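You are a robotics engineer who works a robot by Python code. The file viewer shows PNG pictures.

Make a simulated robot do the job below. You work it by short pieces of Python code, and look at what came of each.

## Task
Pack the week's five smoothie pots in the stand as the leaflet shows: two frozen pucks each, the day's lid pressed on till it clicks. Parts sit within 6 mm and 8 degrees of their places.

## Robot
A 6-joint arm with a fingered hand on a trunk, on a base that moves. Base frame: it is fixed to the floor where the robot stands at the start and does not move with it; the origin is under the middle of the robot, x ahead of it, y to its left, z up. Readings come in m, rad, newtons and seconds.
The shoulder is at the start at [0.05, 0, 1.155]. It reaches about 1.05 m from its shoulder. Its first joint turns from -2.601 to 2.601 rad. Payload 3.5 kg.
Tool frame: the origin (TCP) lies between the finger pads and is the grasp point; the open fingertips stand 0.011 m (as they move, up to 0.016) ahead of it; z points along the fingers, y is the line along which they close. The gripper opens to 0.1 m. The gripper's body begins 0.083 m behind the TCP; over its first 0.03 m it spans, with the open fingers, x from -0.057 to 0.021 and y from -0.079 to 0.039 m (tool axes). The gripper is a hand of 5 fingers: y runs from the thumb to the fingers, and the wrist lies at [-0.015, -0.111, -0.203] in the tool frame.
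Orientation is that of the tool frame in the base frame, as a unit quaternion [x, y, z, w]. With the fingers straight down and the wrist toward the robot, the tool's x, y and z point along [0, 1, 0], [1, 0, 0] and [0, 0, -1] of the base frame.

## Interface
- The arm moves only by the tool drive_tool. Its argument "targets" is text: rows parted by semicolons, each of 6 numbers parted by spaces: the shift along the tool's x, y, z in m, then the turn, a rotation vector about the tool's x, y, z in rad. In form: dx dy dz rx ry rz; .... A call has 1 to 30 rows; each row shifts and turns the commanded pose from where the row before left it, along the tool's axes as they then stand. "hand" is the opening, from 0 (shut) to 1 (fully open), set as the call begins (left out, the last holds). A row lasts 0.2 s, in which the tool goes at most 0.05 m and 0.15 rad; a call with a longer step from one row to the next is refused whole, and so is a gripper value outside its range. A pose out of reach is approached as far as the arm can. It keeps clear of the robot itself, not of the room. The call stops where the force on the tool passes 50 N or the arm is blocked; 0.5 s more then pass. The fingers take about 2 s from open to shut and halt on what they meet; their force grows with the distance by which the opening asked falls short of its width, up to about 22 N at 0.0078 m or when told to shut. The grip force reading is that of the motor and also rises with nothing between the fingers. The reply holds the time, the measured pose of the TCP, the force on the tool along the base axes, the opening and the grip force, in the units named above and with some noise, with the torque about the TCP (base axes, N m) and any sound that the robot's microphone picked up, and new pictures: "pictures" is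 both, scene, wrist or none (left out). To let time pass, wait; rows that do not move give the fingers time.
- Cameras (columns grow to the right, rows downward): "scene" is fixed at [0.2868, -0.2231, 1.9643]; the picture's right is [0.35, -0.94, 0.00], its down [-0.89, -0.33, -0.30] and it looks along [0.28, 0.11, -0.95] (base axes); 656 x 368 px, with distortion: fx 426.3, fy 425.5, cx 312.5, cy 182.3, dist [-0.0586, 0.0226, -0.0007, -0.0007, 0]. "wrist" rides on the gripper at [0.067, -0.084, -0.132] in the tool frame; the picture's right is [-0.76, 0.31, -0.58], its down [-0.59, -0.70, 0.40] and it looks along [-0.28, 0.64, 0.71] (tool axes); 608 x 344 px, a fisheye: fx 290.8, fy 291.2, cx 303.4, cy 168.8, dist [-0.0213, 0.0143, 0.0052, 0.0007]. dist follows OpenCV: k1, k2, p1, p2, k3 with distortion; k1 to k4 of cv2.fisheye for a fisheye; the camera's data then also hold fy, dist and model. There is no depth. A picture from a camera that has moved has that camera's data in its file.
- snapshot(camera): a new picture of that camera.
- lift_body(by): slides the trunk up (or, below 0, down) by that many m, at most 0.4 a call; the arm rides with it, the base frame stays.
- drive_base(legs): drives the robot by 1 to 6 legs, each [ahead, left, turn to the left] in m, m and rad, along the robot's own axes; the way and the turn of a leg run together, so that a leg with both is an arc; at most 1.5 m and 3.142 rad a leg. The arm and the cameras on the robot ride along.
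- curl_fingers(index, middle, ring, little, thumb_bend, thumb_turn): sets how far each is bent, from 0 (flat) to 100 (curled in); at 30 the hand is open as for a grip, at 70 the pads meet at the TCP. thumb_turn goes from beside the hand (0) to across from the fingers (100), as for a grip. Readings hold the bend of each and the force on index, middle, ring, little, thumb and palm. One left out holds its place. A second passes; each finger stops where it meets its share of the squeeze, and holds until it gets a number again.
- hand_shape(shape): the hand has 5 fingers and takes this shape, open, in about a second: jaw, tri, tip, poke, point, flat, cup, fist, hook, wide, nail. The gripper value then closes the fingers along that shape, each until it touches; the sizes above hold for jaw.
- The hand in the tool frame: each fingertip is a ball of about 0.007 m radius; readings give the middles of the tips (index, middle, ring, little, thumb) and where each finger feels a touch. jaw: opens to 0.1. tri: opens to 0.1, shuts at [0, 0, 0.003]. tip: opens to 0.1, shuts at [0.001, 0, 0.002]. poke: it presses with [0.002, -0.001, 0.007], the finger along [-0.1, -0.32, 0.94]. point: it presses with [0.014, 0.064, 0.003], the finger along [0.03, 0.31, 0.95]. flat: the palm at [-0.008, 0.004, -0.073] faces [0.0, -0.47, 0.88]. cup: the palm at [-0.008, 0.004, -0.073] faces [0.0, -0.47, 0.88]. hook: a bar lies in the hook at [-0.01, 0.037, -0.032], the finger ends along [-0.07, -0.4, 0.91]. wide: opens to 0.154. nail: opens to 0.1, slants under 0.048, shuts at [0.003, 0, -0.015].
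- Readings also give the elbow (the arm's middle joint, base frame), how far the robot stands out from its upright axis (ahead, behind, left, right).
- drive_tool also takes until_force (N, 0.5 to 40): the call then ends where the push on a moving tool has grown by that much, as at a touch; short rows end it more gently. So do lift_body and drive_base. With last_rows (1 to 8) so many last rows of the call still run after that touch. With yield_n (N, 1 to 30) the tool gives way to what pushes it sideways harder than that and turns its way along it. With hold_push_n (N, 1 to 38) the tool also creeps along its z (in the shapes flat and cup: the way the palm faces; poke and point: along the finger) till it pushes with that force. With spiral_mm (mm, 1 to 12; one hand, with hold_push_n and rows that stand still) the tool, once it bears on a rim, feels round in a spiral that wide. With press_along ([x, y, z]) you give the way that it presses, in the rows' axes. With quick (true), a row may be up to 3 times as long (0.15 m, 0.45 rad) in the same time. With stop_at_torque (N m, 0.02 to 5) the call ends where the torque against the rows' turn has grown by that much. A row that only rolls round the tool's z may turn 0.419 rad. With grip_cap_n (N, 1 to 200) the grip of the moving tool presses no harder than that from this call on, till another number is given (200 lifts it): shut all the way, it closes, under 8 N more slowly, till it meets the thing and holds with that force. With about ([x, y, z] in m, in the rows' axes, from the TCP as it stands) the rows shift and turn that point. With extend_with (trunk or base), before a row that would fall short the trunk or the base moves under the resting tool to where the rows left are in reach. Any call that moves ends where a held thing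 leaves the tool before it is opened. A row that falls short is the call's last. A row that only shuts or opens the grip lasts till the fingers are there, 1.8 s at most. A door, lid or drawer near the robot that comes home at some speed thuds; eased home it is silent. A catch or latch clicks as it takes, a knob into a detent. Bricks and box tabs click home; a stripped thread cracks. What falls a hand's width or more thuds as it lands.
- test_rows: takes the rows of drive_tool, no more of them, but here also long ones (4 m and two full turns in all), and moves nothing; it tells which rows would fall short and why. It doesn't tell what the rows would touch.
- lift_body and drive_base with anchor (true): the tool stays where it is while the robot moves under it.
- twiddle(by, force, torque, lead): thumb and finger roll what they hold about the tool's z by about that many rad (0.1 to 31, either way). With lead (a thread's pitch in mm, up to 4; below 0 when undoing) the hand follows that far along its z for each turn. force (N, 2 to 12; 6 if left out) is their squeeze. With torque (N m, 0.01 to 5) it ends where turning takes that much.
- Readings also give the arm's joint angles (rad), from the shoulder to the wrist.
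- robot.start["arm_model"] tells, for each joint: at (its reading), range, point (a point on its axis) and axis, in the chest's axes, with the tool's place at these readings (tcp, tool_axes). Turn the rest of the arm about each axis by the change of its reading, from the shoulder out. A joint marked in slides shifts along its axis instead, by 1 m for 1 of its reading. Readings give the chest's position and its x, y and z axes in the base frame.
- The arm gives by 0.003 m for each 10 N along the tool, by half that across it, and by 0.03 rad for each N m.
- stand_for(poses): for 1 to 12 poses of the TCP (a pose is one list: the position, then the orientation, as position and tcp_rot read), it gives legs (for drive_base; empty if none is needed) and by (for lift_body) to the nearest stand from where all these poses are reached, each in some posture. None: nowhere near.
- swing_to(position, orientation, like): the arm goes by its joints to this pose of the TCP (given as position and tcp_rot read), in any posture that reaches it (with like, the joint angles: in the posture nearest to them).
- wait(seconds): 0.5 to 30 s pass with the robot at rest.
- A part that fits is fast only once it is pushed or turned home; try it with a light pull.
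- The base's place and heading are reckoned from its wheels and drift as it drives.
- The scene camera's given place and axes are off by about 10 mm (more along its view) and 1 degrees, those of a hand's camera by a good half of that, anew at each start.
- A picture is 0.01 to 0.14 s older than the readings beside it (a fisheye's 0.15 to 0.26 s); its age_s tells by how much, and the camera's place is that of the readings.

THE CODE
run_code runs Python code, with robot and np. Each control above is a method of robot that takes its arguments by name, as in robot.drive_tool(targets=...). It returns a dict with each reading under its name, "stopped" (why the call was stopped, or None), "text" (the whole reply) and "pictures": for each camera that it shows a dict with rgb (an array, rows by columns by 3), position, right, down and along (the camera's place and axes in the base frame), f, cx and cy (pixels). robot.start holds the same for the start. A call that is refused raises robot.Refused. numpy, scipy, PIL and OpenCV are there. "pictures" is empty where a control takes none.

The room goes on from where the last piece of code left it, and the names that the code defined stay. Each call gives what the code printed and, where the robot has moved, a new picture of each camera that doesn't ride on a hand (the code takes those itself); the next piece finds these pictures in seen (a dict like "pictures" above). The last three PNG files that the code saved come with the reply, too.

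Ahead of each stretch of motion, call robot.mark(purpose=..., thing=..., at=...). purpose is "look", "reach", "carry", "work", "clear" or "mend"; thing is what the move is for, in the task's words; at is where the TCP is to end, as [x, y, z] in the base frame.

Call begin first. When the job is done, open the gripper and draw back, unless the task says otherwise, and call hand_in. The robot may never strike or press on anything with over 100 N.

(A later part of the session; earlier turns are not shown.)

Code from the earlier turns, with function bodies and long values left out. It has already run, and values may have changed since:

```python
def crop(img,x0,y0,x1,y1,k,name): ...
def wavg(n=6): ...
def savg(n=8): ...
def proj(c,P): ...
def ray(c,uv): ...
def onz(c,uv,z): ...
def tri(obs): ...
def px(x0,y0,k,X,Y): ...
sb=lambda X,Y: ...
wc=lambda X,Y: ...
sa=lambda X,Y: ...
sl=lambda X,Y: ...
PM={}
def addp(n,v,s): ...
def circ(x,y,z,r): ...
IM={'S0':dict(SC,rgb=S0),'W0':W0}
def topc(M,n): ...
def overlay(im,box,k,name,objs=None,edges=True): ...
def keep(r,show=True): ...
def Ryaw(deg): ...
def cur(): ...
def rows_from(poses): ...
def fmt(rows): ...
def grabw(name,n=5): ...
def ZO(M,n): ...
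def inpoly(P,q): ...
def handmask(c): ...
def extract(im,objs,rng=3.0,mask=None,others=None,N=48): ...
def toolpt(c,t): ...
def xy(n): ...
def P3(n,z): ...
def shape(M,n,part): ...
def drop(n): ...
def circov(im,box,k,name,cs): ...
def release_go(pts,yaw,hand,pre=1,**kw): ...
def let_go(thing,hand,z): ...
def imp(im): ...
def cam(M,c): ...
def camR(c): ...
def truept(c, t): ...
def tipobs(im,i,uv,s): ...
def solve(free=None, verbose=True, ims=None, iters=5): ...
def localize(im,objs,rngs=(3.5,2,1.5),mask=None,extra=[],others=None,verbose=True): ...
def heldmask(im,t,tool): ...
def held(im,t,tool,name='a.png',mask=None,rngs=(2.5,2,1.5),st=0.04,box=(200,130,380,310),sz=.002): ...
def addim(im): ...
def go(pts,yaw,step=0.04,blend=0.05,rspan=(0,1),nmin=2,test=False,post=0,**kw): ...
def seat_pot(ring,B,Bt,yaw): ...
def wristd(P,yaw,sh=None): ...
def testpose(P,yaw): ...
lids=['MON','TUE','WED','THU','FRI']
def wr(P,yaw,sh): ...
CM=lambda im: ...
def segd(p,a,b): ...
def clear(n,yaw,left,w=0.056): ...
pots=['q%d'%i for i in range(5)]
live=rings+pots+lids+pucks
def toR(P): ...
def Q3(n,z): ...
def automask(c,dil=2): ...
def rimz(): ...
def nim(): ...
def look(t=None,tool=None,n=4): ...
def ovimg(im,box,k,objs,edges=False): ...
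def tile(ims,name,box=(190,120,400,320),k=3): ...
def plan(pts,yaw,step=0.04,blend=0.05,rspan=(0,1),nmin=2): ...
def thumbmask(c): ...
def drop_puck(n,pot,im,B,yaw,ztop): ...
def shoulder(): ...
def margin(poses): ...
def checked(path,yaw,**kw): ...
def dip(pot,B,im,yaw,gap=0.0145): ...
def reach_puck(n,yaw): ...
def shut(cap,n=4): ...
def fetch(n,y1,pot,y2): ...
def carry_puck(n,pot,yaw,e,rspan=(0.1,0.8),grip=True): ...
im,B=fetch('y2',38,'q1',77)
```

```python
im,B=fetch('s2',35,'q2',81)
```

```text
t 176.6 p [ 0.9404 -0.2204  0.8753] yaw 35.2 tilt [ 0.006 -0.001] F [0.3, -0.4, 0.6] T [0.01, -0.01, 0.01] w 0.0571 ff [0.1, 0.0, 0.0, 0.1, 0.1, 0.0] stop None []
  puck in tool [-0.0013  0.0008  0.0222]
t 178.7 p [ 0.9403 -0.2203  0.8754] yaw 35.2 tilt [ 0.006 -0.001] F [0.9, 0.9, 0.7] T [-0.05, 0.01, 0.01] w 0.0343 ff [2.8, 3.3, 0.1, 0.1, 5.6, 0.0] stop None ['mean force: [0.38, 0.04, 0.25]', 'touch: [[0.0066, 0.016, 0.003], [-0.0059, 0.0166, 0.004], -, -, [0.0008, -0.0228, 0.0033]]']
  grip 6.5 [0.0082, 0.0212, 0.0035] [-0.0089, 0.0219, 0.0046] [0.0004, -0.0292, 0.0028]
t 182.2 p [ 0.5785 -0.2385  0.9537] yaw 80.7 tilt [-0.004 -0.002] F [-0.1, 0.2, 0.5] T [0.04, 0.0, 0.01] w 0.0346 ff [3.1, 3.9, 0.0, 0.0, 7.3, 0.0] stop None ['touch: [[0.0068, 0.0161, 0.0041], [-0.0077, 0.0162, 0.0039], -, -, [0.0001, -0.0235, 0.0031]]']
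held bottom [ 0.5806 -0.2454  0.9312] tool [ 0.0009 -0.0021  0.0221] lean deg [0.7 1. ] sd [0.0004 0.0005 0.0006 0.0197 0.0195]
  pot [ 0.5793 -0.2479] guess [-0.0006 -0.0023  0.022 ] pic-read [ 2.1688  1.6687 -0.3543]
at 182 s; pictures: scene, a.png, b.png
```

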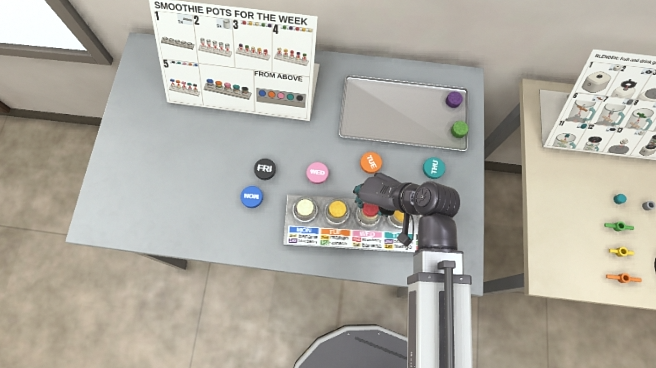

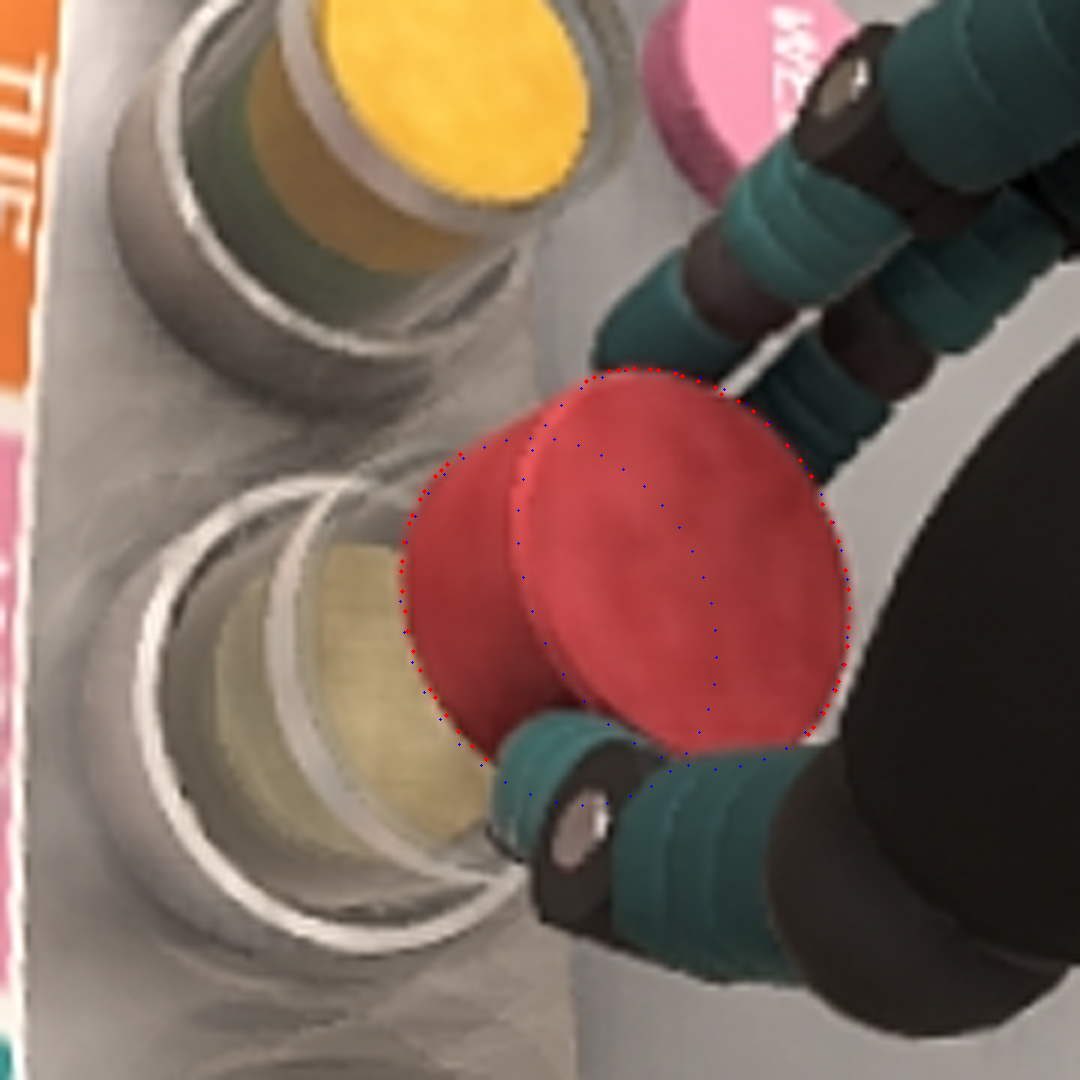

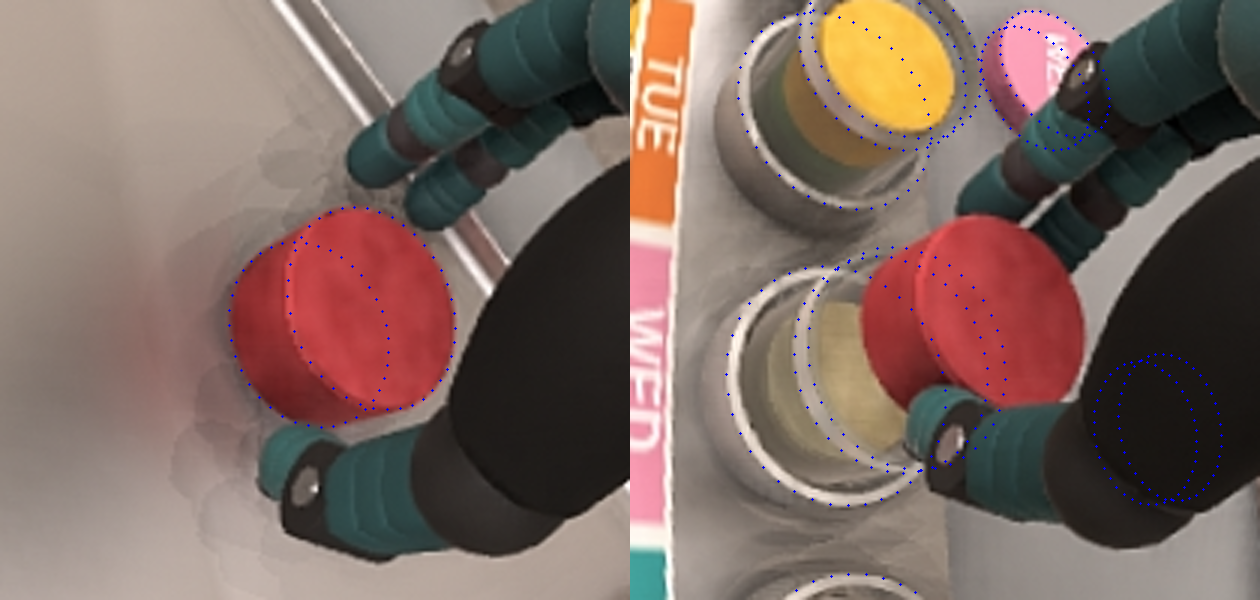

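```python
B=B+[-0.0004,-0.0005,0]
drop_puck('s2','q2',im,B,81,0.913)
```

```text
shift [-0.9407 -2.0006]
t 183.6 p [ 0.5773 -0.2398  0.9364] yaw 81.2 tilt [ 0.004 -0.004] F [-0.5, 0.4, -1.4] T [0.01, 0.01, -0.01] w 0.0346 ff [3.2, 4.0, 0.0, 0.1, 7.4, 0.1] stop None ['touch: [[0.0071, 0.0166, 0.0044], [-0.0067, 0.0159, 0.0033], -, -, [-0.0004, -0.0229, 0.0031]]']
t 185.3 p [ 0.5768 -0.2397  0.9362] yaw 81.2 tilt [ 0.004 -0.004] F [-0.3, -0.4, 0.5] T [0.0, 0.04, 0.0] w 0.0563 ff [0.0, 0.0, 0.0, 0.0, 0.0, 0.0] stop None ['mean force: [-0.04, 0.06, -0.13]']
at 185 s; pictures: scene, b.png
```

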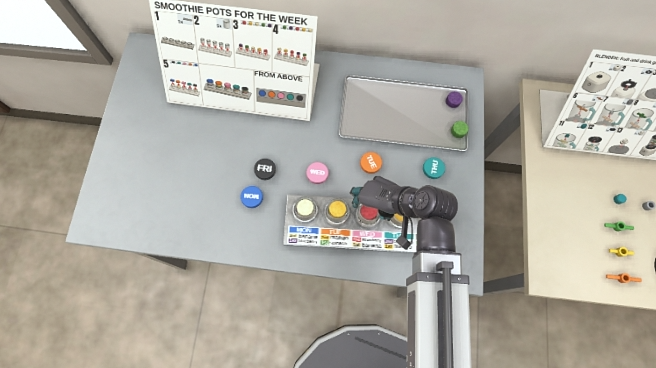

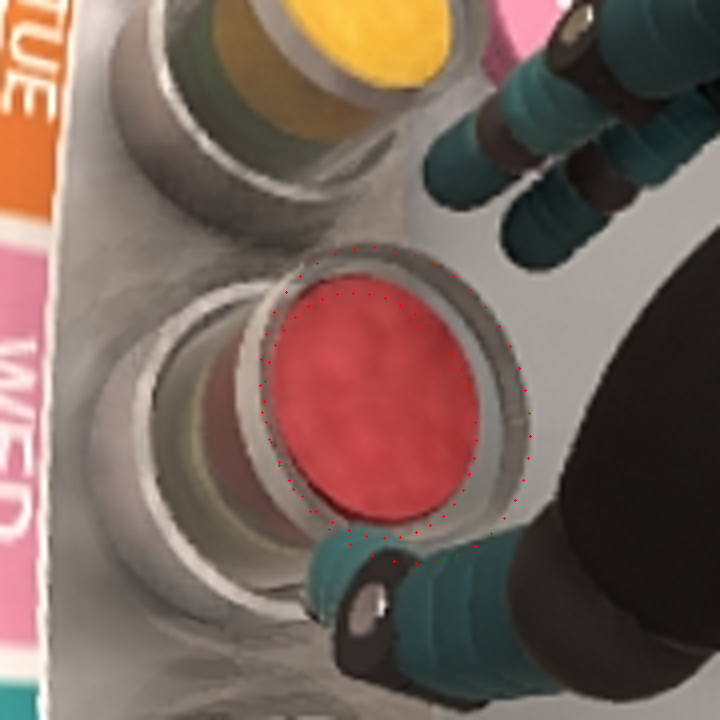

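```python
print([(y,np.round(wr(Q3('b2',0.873),y,shoulder()),3)) for y in (0,10,20,30)])
im,B=fetch('b2',18,'q3',77)
```

```text
[(0, array([ 0.795, -9.175])), (10, array([0.797, 2.233])), (20, array([ 0.802, 13.587])), (30, array([ 0.811, 24.83 ]))]
t 189.1 p [ 0.9885 -0.3593  0.8716] yaw 18.2 tilt [-0.     0.003] F [-0.3, -0.4, 0.2] T [-0.01, 0.0, -0.01] w 0.0563 ff [0.0, 0.1, 0.0, 0.1, 0.0, 0.0] stop None []
  puck in tool [-0.0024  0.0014  0.0162]
t 191.2 p [ 0.9884 -0.3593  0.8716] yaw 18.2 tilt [-0.     0.003] F [0.6, 0.3, -0.3] T [0.02, 0.0, -0.01] w 0.0342 ff [2.4, 2.9, 0.0, 0.1, 5.3, 0.1] stop None ['mean force: [0.1, -0.07, 0.11]', 'touch: [[0.0067, 0.0155, 0.0039], [-0.007, 0.0168, 0.0044], -, -, [-0.0011, -0.0237, 0.0031]]']
  grip 6.6 [0.0085, 0.0212, 0.0037] [-0.0089, 0.0226, 0.0036] [0.0006, -0.0289, 0.0035]
t 194.7 p [ 0.6015 -0.3175  0.9532] yaw 77.0 tilt [0.    0.004] F [0.1, 0.4, -0.4] T [-0.02, -0.04, 0.02] w 0.0338 ff [3.7, 4.2, 0.0, 0.0, 7.1, 0.0] stop None ['touch: [[0.0067, 0.0171, 0.0047], [-0.007, 0.0181, 0.0038], -, -, [-0.0012, -0.023, 0.0033]]']
held bottom [ 0.6057 -0.3226  0.9334] tool [-0.002   0.002   0.0192] lean deg [1.  0.4] sd [0.0005 0.0006 0.0007 0.0183 0.0176]
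  pot [ 0.6037 -0.326 ] guess [-0.0012 -0.002   0.0184] pic-read [ 1.1345  0.1011 -0.5744]
at 195 s; pictures: scene, a.png, b.png
```

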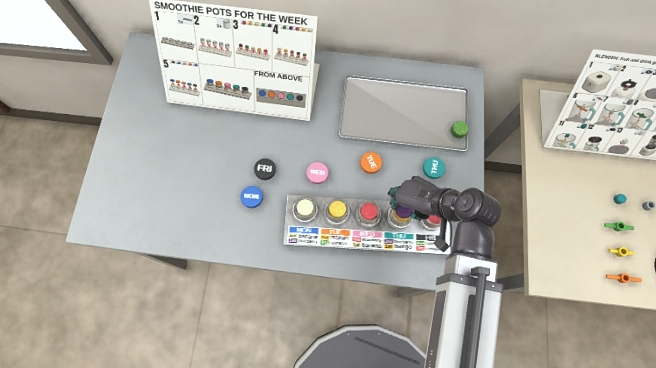

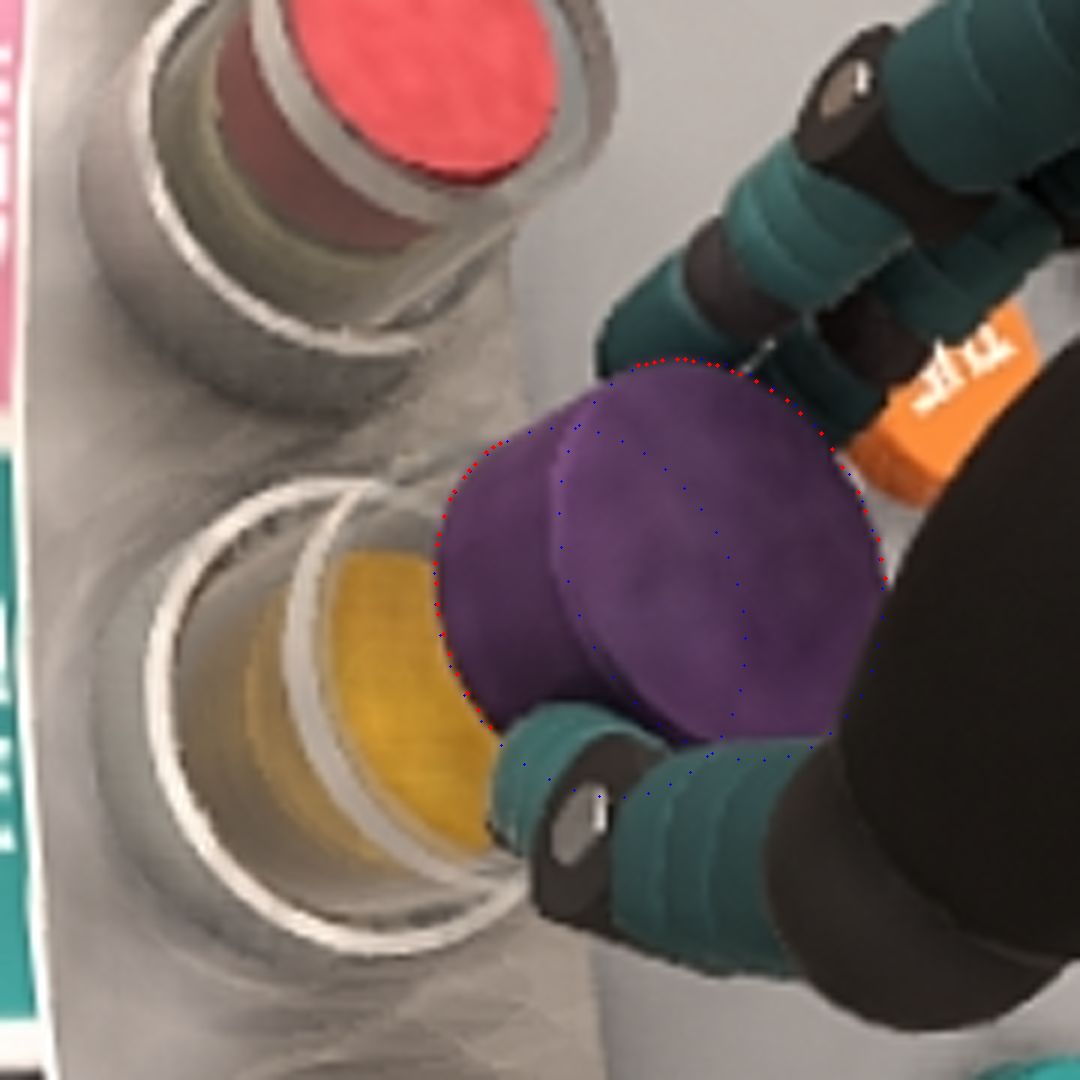

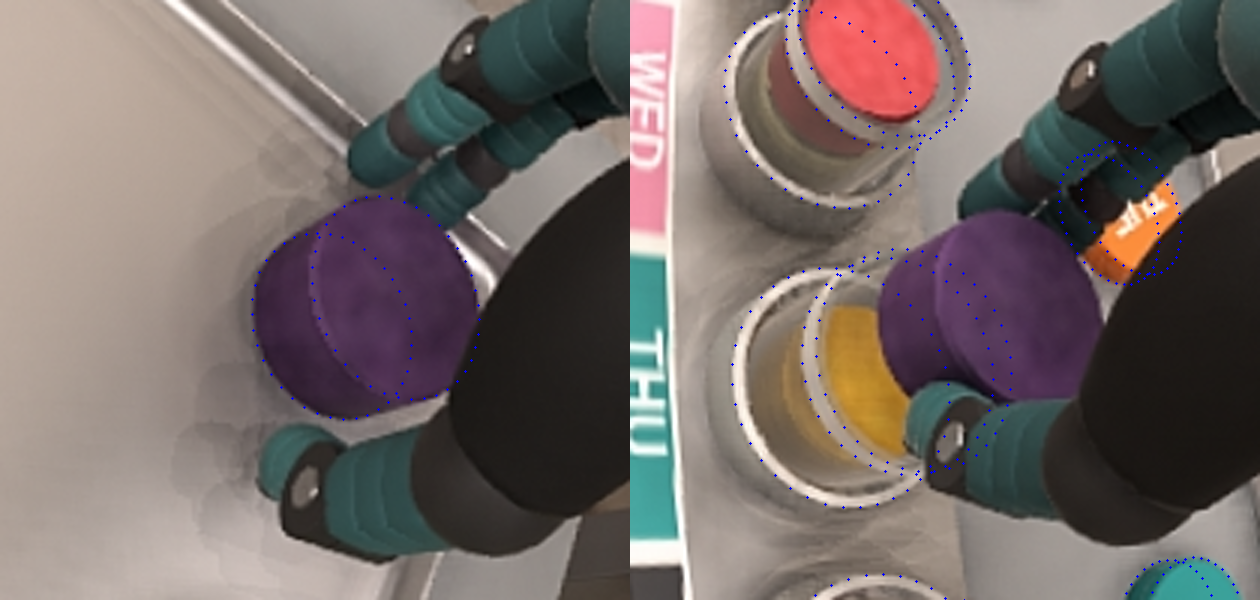

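```python
B=B+[-0.0003,-0.0007,0]
drop_puck('b2','q3',im,B,77,0.913)
```

```text
shift [-1.6274 -2.7448]
t 196.2 p [ 0.6001 -0.3184  0.9352] yaw 77.0 tilt [0.    0.004] F [0.6, -1.0, -0.4] T [0.0, 0.05, -0.01] w 0.0331 ff [2.7, 3.8, 0.0, 0.1, 6.8, 0.0] stop None ['touch: [[0.0074, 0.0151, 0.0039], [-0.0072, 0.0175, 0.0043], -, -, [-0.0007, -0.0238, 0.0033]]']
t 197.9 p [ 0.5998 -0.3185  0.9351] yaw 77.0 tilt [0.    0.004] F [1.4, 0.3, 0.0] T [-0.01, 0.02, -0.03] w 0.0566 ff [0.1, 0.0, 0.1, 0.0, 0.1, 0.0] stop None ['mean force: [0.03, -0.08, -0.33]']
at 198 s; pictures: scene, b.png
```

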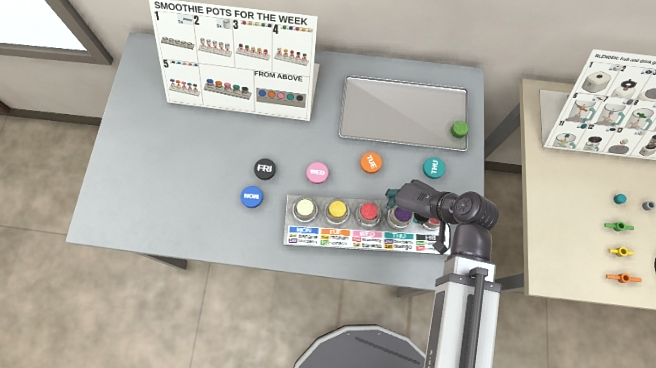

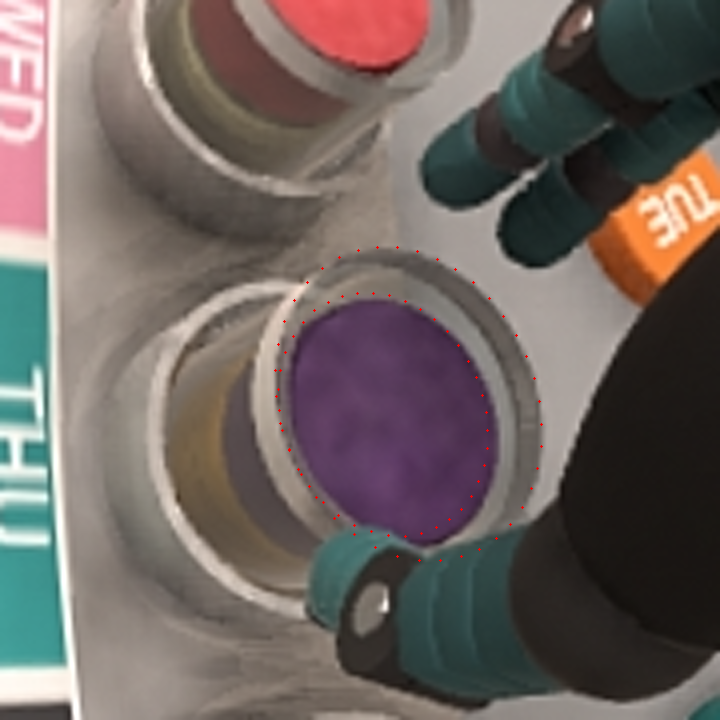

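```python
ZP=0.8738
im,B=fetch('g2',22,'q4',65)
```

```text
t 201.1 p [ 0.9033 -0.4012  0.8735] yaw 21.8 tilt [-0.001 -0.004] F [0.0, 0.0, -0.3] T [0.02, 0.02, 0.06] w 0.0571 ff [0.0, 0.0, 0.0, 0.1, 0.0, 0.1] stop None []
  puck in tool [-0.0004  0.0036  0.0195]
t 203.2 p [ 0.9034 -0.4011  0.8737] yaw 21.8 tilt [-0.001 -0.004] F [0.3, -0.3, -0.5] T [0.03, 0.03, 0.0] w 0.0351 ff [2.9, 3.5, 0.1, 0.1, 6.1, 0.0] stop None ['mean force: [-0.06, -0.05, 0.19]', 'touch: [[0.0071, 0.0173, 0.0047], [-0.0073, 0.0158, 0.0041], -, -, [0.001, -0.0224, 0.0033]]']
  grip 6.9 [0.0092, 0.0222, 0.004] [-0.0087, 0.0208, 0.0033] [0.0002, -0.0288, 0.0031]
t 206.3 p [ 0.6274 -0.395   0.9538] yaw 64.7 tilt [-0.002  0.   ] F [-0.3, 0.0, 0.0] T [0.0, -0.02, 0.0] w 0.0335 ff [3.8, 4.0, 0.1, 0.0, 7.7, 0.0] stop None ['touch: [[0.006, 0.0169, 0.0041], [-0.0078, 0.0162, 0.0036], -, -, [0.0, -0.0229, 0.0029]]']
held bottom [ 0.6268 -0.4026  0.9335] tool [ 0.0008 -0.0018  0.0204] lean deg [0.7 0.3] sd [0.0004 0.0004 0.0005 0.0188 0.0178]
  pot [ 0.6283 -0.4042] guess [-0.0002 -0.0022  0.0205] pic-read [0.9025 0.5948 0.0773]
at 206 s; pictures: scene, a.png, b.png
```

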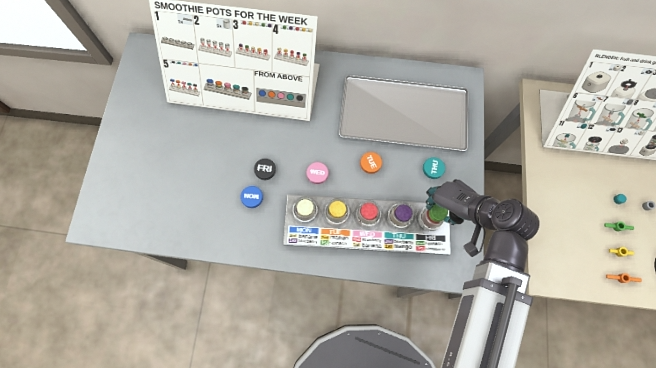

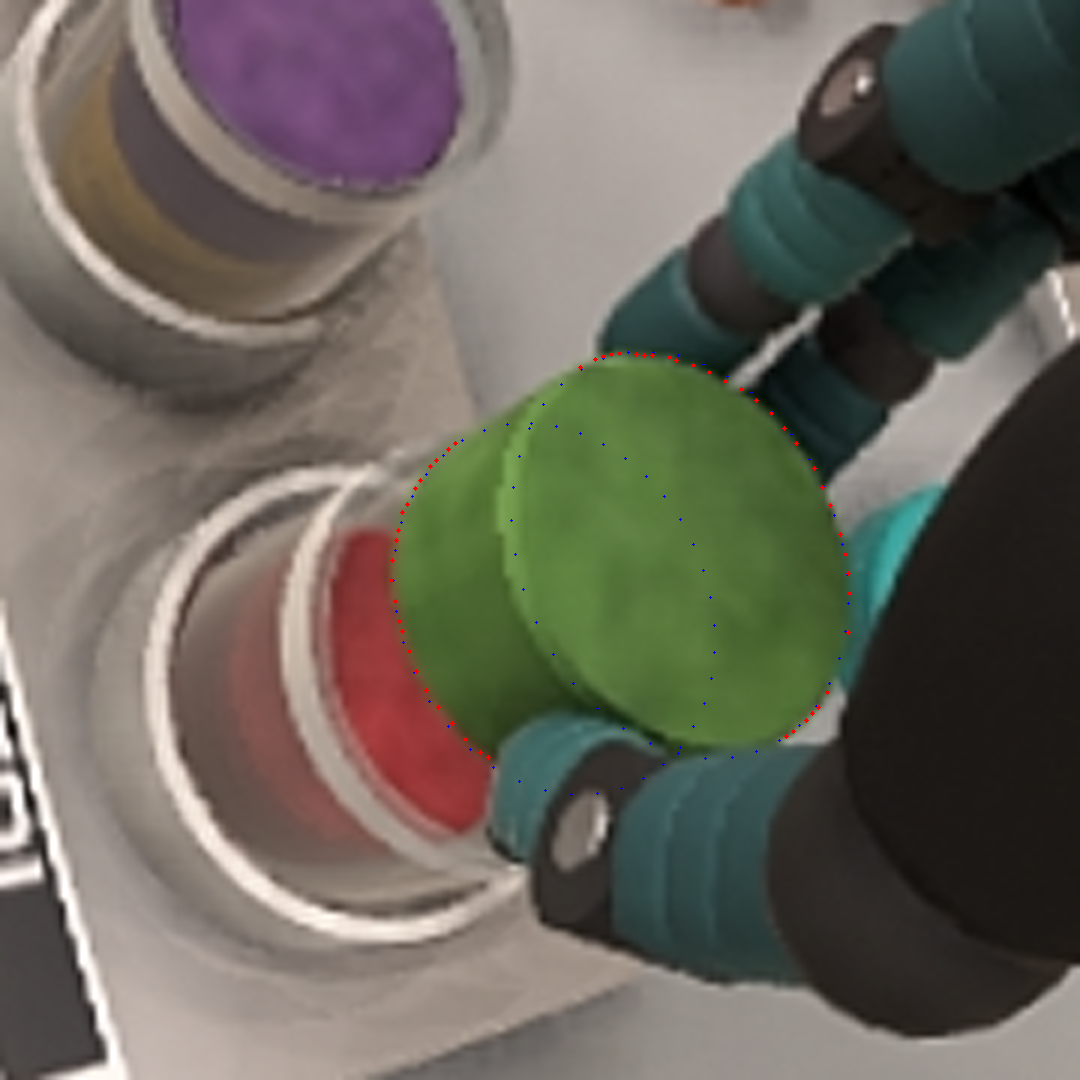

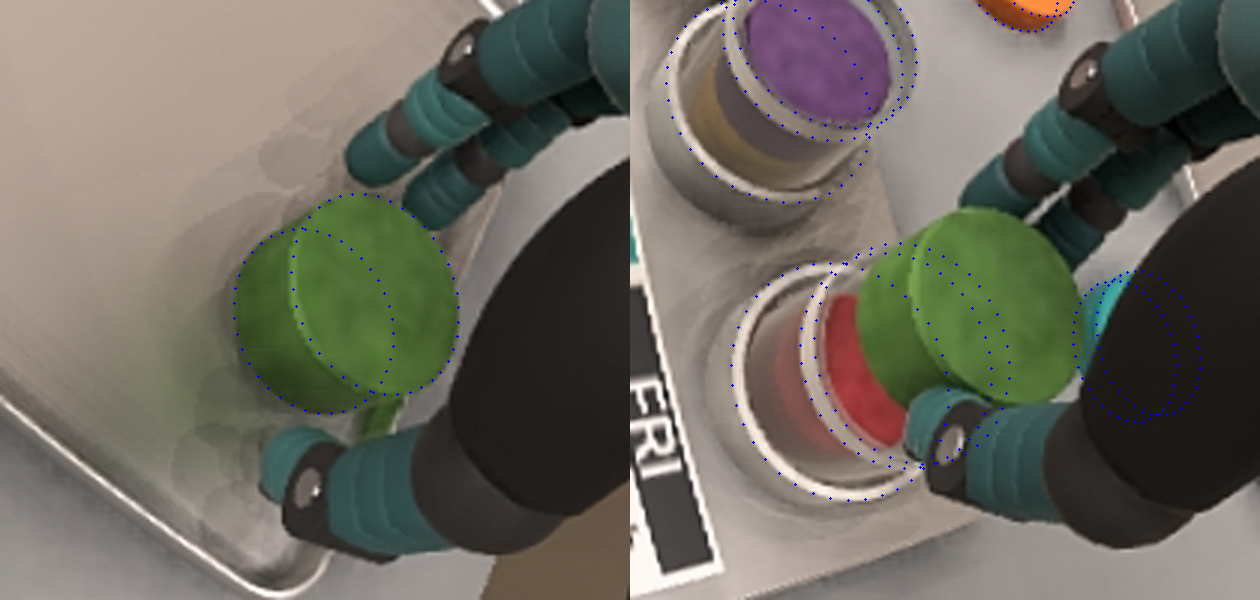

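```python
drop_puck('g2','q4',im,B,65,0.913)
solve(iters=4)
print({n:xy(n).round(4).tolist() for n in live})
sh=shoulder(); print(sh)
for n in lids: print(n,[(y,round(wr(Q3(n,0.863),y,sh)[0],3),round(wr(Q3(n,0.863),y,sh)[1])) for y in range(30,110,10)])
for n in pots: print(n,[(y,round(wr(Q3(n,0.93),y,sh)[0],3),round(wr(Q3(n,0.93),y,sh)[1])) for y in range(55,95,5)])
```

```text
shift [ 1.4529 -1.5345]
t 207.6 p [ 0.6297 -0.3963  0.9348] yaw 65.2 tilt [-0.002  0.   ] F [-0.9, 0.7, -0.3] T [0.0, 0.02, 0.03] w 0.0335 ff [3.7, 4.0, 0.0, 0.0, 7.6, 0.0] stop None ['touch: [[0.006, 0.0167, 0.0039], [-0.008, 0.0149, 0.0038], -, -, [0.0006, -0.0225, 0.0031]]']
t 209.3 p [ 0.6297 -0.3963  0.935 ] yaw 65.2 tilt [-0.002  0.   ] F [-0.3, -0.3, 0.4] T [0.05, -0.01, 0.0] w 0.0585 ff [0.0, 0.1, 0.0, 0.1, 0.0, 0.1] stop None ['mean force: [-0.09, 0.09, -0.15]']
cost/pt 0.179 11704 sp0=0.2(2.1) sr0=1.7(2.0) wp0=-5.0(0.4) wr0=-2.2(0.8) sp1=-1.3(2.3) sr1=-15.9(1.8) wp1=0.9(0.4) wr1=-4.8(0.9) sp2=14.7(1.3) sr2=-5.1(1.1) wp2=-5.9(0.7) wr2=-1.1(0.8) zt=848.6(0.8) ringR=32.1(0.0) ringH=37.2(0.2) lidR=29.2(0.0) lidH=13.5(0.1) puckR=21.1(0.0) puckH=22.6(0.1) potR=26.1(0.0) potH=57.9(0.2) potRb=25.5(0.1) trayH=4.7(0.2) bandH=7.5(0.1) sbias=-137.1(33.3) sbiasr=72.0(41.0) wbias=-105.1(27.7) floorH=15.1(0.2) B2_x=1.1(0.4) B2_y=-7.0(0.4) B2_a=-7.4(1.0)
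{'r0': [0.5306, -0.0916], 'r1': [0.555, -0.1698], 'r2': [0.5794, -0.248], 'r3': [0.6038, -0.3262], 'r4': [0.6282, -0.4045], 'q0': [0.5297, -0.0918], 'q1': [0.5545, -0.1693], 'q2': [0.579, -0.2478], 'q3': [0.6037, -0.3267], 'q4': [0.628, -0.4051], 'MON': [0.5194, 0.0579], 'TUE': [0.7256, -0.2084], 'WED': [0.6451, -0.0819], 'THU': [0.7722, -0.3744], 'FRI': [0.6045, 0.056]}
[ 0.0974 -0.5008  1.1532]
MON [(30, np.float64(0.602), -26), (40, np.float64(0.598), -15), (50, np.float64(0.597), -3), (60, np.float64(0.601), 9), (70, np.float64(0.608), 21), (80, np.float64(0.619), 32), (90, np.float64(0.633), 44), (100, np.float64(0.649), 55)]
TUE [(30, np.float64(0.592), 7), (40, np.float64(0.598), 19), (50, np.float64(0.609), 30), (60, np.float64(0.622), 41), (70, np.float64(0.638), 52), (80, np.float64(0.655), 63), (90, np.float64(0.674), 74), (100, np.float64(0.693), 84)]
WED [(30, np.float64(0.586), -8), (40, np.float64(0.588), 4), (50, np.float64(0.594), 16), (60, np.float64(0.603), 27), (70, np.float64(0.616), 39), (80, np.float64(0.631), 50), (90, np.float64(0.648), 61), (100, np.float64(0.667), 71)]
THU [(30, np.float64(0.596), 24), (40, np.float64(0.607), 35), (50, np.float64(0.622), 46), (60, np.float64(0.638), 57), (70, np.float64(0.657), 68), (80, np.float64(0.676), 78), (90, np.float64(0.695), 88), (100, np.float64(0.714), 98)]
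FRI [(30, np.float64(0.651), -20), (40, np.float64(0.649), -8), (50, np.float64(0.651), 3), (60, np.float64(0.657), 15), (70, np.float64(0.666), 27), (80, np.float64(0.678), 38), (90, np.float64(0.693), 49), (100, np.float64(0.71), 60)]
q0 [(55, np.float64(0.493), 15), (60, np.float64(0.497), 21), (65, np.float64(0.502), 27), (70, np.float64(0.508), 33), (75, np.float64(0.515), 39), (80, np.float64(0.522), 45), (85, np.float64(0.53), 50), (90, np.float64(0.539), 56)]
q1 [(55, np.float64(0.469), 24), (60, np.float64(0.475), 30), (65, np.float64(0.481), 36), (70, np.float64(0.488), 42), (75, np.float64(0.496), 48), (80, np.float64(0.504), 53), (85, np.float64(0.513), 59), (90, np.float64(0.522), 64)]
q2 [(55, np.float64(0.458), 35), (60, np.float64(0.465), 40), (65, np.float64(0.472), 46), (70, np.float64(0.481), 52), (75, np.float64(0.489), 57), (80, np.float64(0.498), 63), (85, np.float64(0.508), 68), (90, np.float64(0.517), 73)]
q3 [(55, np.float64(0.461), 45), (60, np.float64(0.47), 51), (65, np.float64(0.478), 56), (70, np.float64(0.487), 62), (75, np.float64(0.496), 67), (80, np.float64(0.506), 72), (85, np.float64(0.516), 77), (90, np.float64(0.525), 82)]
q4 [(55, np.float64(0.479), 55), (60, np.float64(0.488), 60), (65, np.float64(0.497), 66), (70, np.float64(0.507), 71), (75, np.float64(0.516), 76), (80, np.float64(0.526), 81), (85, np.float64(0.536), 86), (90, np.float64(0.546), 91)]
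at 209 s; pictures: scene, b.png
```

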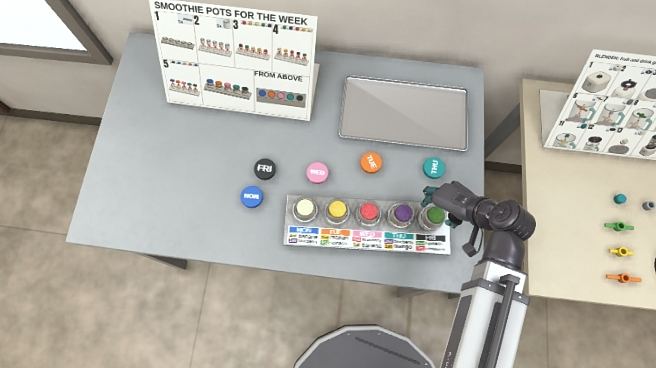

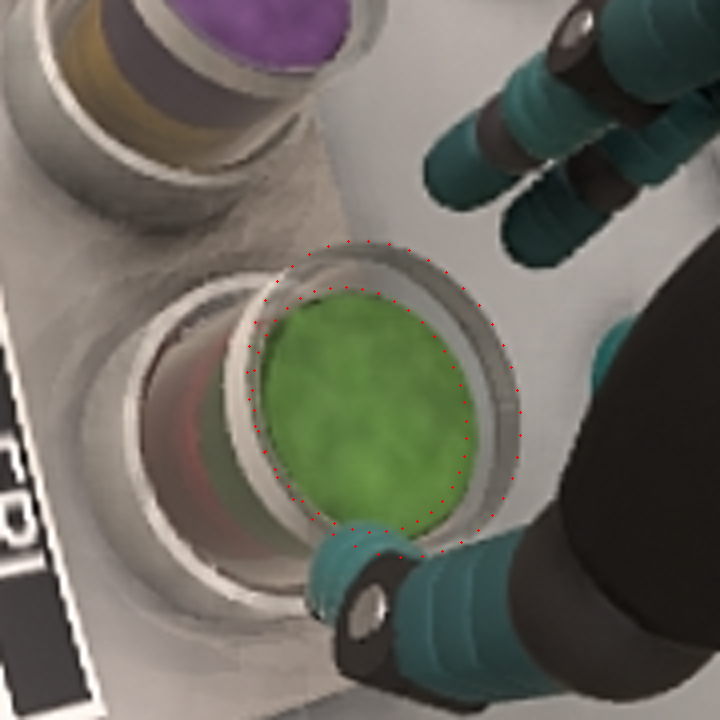

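```python
def reach_lid(n,yaw,via=None):
    p0=cur()[0]; t=Q3(n,0.873)
    robot.mark(purpose='reach',thing=n+' lid',at=Q3(n,0.861).tolist())
    checked([[p0[0],p0[1],0.972]]+([via] if via is not None else [])+[[t[0],t[1],0.955],t],yaw,step=0.042,blend=0.035,rspan=(0.15,0.8),post=1,hand=0.75)
    im=look(); e=Ryaw(yaw).T@(P3(n,PM['zt'])-truept(IM[im],[0,0,0])); print('  lid in tool',e,'true z',truept(IM[im],[0,0,0])[2]); return im,e
im0,e=reach_lid('TUE',70); tile([(im0,live)],'b.png',k=5)
```

```text
t 212.1 p [ 0.7231 -0.2015  0.8737] yaw 70.1 tilt [ 0.007 -0.005] F [0.2, -0.5, 0.0] T [-0.02, -0.02, 0.02] w 0.0727 ff [0.1, 0.1, 0.0, 0.0, 0.0, 0.1] stop None []
  lid in tool [-0.0003  0.0013  0.0256] true z 0.8742471062283653
at 212 s; pictures: scene, b.png
```

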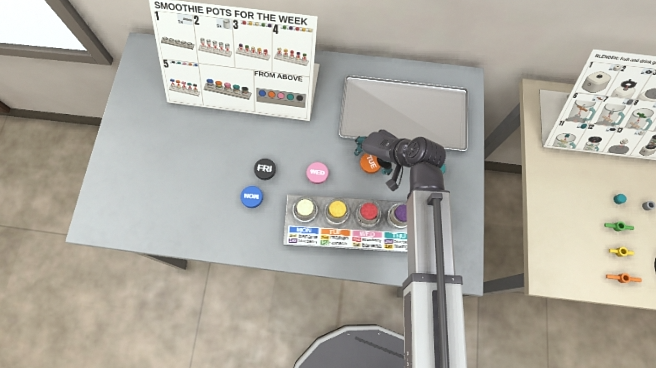

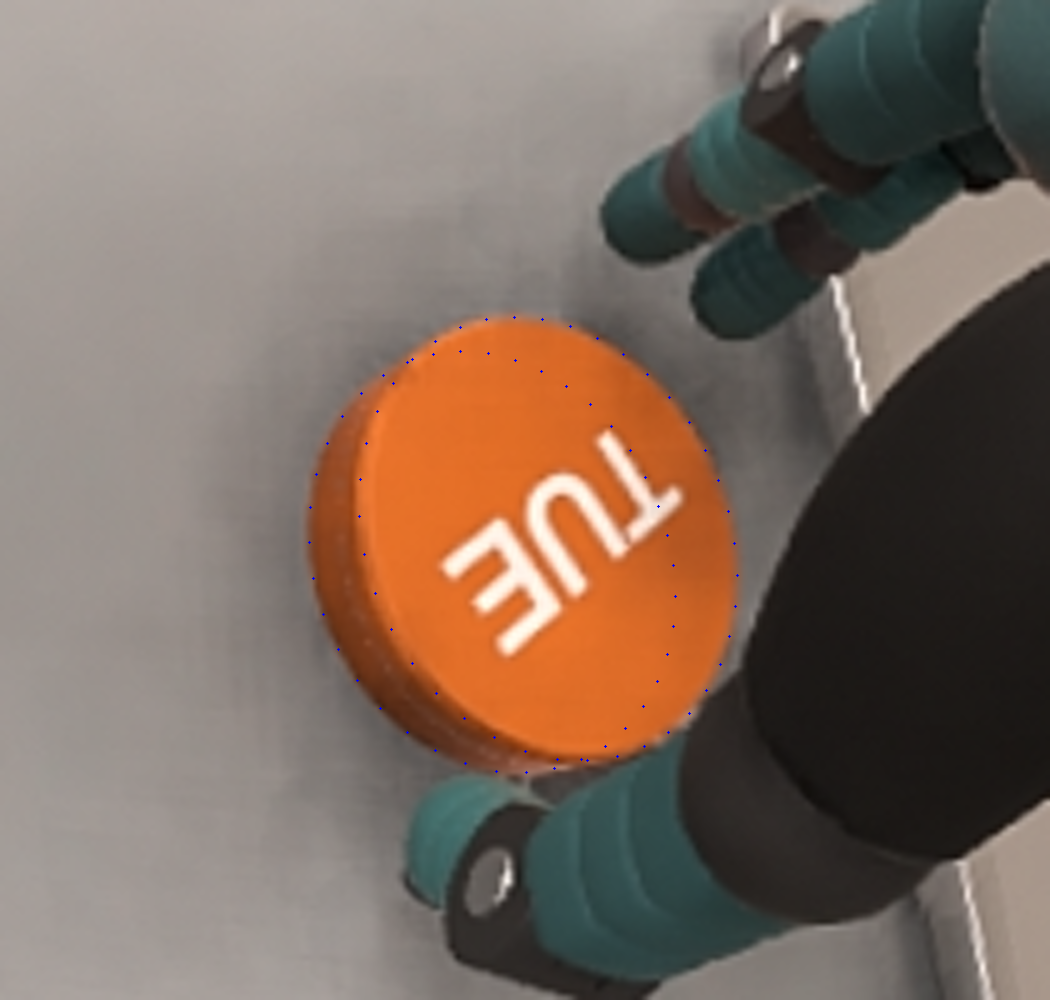

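```python
def down_to_lid(e,yaw,z=0.8575):
    p0=cur()[0]; t=p0+Ryaw(yaw)@[e[0],e[1]+0.001,0]
    rows=rows_from(plan([[t[0],t[1],p0[2]-0.004],[t[0],t[1],z]],yaw,step=0.004,blend=0.002))+[np.array([0,0,-0.001,0,0,0])]
    return keep(robot.drive_tool(targets=fmt(rows),until_force=2.5,last_rows=1))
r=down_to_lid(e,70); print(r['fingertips'])
r=shut(14,5)
imx=nim(); d=grabw(imx,3); crop(d['rgb'],200,130,380,310,5,'a.png')
```

```text
t 214.4 p [ 0.7242 -0.1983  0.8638] yaw 70.1 tilt [-0.01   0.002] F [-1.1, -0.1, -0.2] T [0.02, 0.0, -0.01] w 0.0727 ff [0.0, 0.1, 0.0, 0.0, 0.0, 0.1] stop None ['a touch in row 6; it went on from row 7']
[[0.0099, 0.0438, 0.0033], [-0.0088, 0.0448, 0.0047], [-0.0228, -0.0161, -0.0408], [-0.0332, -0.015, -0.0487], [-0.0007, -0.0464, 0.0033]]
t 216.5 p [ 0.7242 -0.1983  0.864 ] yaw 70.1 tilt [-0.01   0.004] F [0.6, 0.3, 0.4] T [-0.02, -0.04, -0.05] w 0.0506 ff [7.3, 6.7, 0.0, 0.1, 13.6, 0.0] stop None ['mean force: [0.06, 0.03, 0.18]', 'touch: [[0.0079, 0.0275, 0.0043], [-0.0075, 0.0272, 0.0044], -, -, [0.0011, -0.03, 0.0027]]']
  grip 13.7 [0.0091, 0.0311, 0.0032] [-0.009, 0.0312, 0.0035] [0.0001, -0.0351, 0.0033]
at 217 s; pictures: scene, a.png
```

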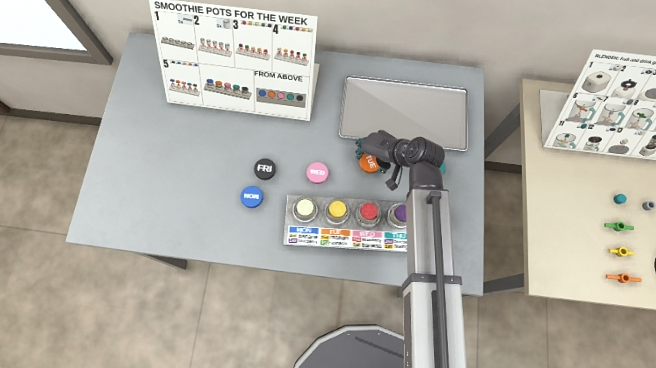

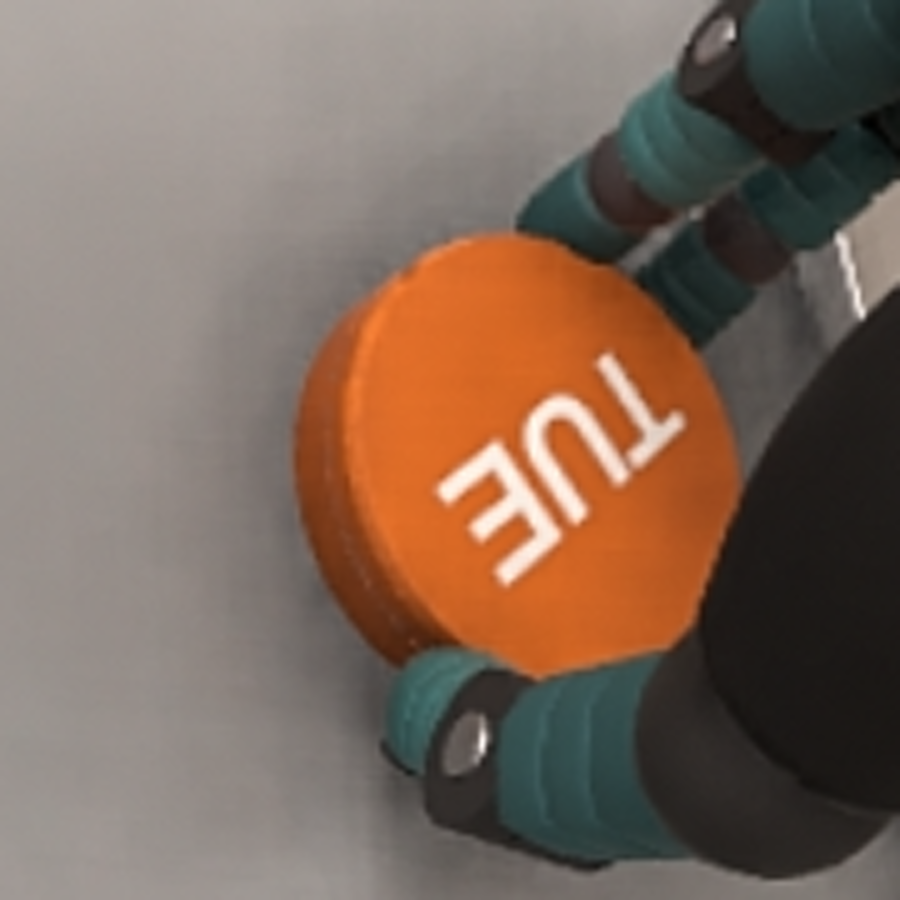

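```python
addim(imx); live.remove('TUE')
held(imx,'lid',[0,-0.001,0.0152],name='c.png',sz=.0015,st=.03,mask=thumbmask(IM[imx]))
def carry_lid(n,pot,yaw,tool,via=None,t='lid',mask=None):
    robot.mark(purpose='carry',thing=n+' lid',at=Q3(pot,0.928).tolist())
    p0=cur()[0]; tgt=Q3(pot,0.950)-Ryaw(yaw)@[tool[0],tool[1],0]-[0.001,0.0005,0]
    checked([[p0[0],p0[1],0.968]]+([via] if via is not None else [])+[[tgt[0],tgt[1],0.972],tgt],yaw,step=0.035,blend=0.03,rspan=(0.1,0.7),post=2)
    im=look('lid',tool)
    B,lean,Bt=held(im,t,tool,name='a.png',sz=.0012,st=.03,mask=thumbmask(IM[im]) if mask is None else mask); print('  pot',xy(pot),'pic-read',(truept(IM[im],[0,0,0])-truept(dict(IM[im],name=None),[0,0,0]))*1000)
    tile([(im,live)],'b.png',k=5); return im,B,lean,Bt
im,B,lean,Bt=carry_lid('TUE','q1',77,[0,-0.001,0.0152])
```

```text
held bottom [ 0.7268 -0.2061  0.8489] tool [-0.001  -0.0003  0.0151] lean deg [-0.6  0.3] sd [0.0007 0.0007 0.0012 0.0171 0.0177]
t 219.5 p [ 0.5508 -0.1621  0.9479] yaw 77.1 tilt [ 0.006 -0.003] F [-0.2, -1.4, 0.1] T [0.01, -0.01, 0.03] w 0.05 ff [7.8, 7.8, 0.1, 0.0, 15.4, 0.1] stop None ['mean force: [-0.16, 0.28, -0.25]', 'touch: [[0.0082, 0.0269, 0.0033], [-0.0078, 0.0272, 0.0043], -, -, [0.0007, -0.03, 0.0027]]']
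held bottom [ 0.553  -0.1692  0.9329] tool [ 0.0003 -0.0004  0.015 ] lean deg [-1.1  0.4] sd [0.0005 0.0006 0.0009 0.0156 0.0161]
  pot [ 0.5545 -0.1693] pic-read [ 0.3328 -0.8297 -0.0261]
at 220 s; pictures: scene, c.png, a.png, b.png
```

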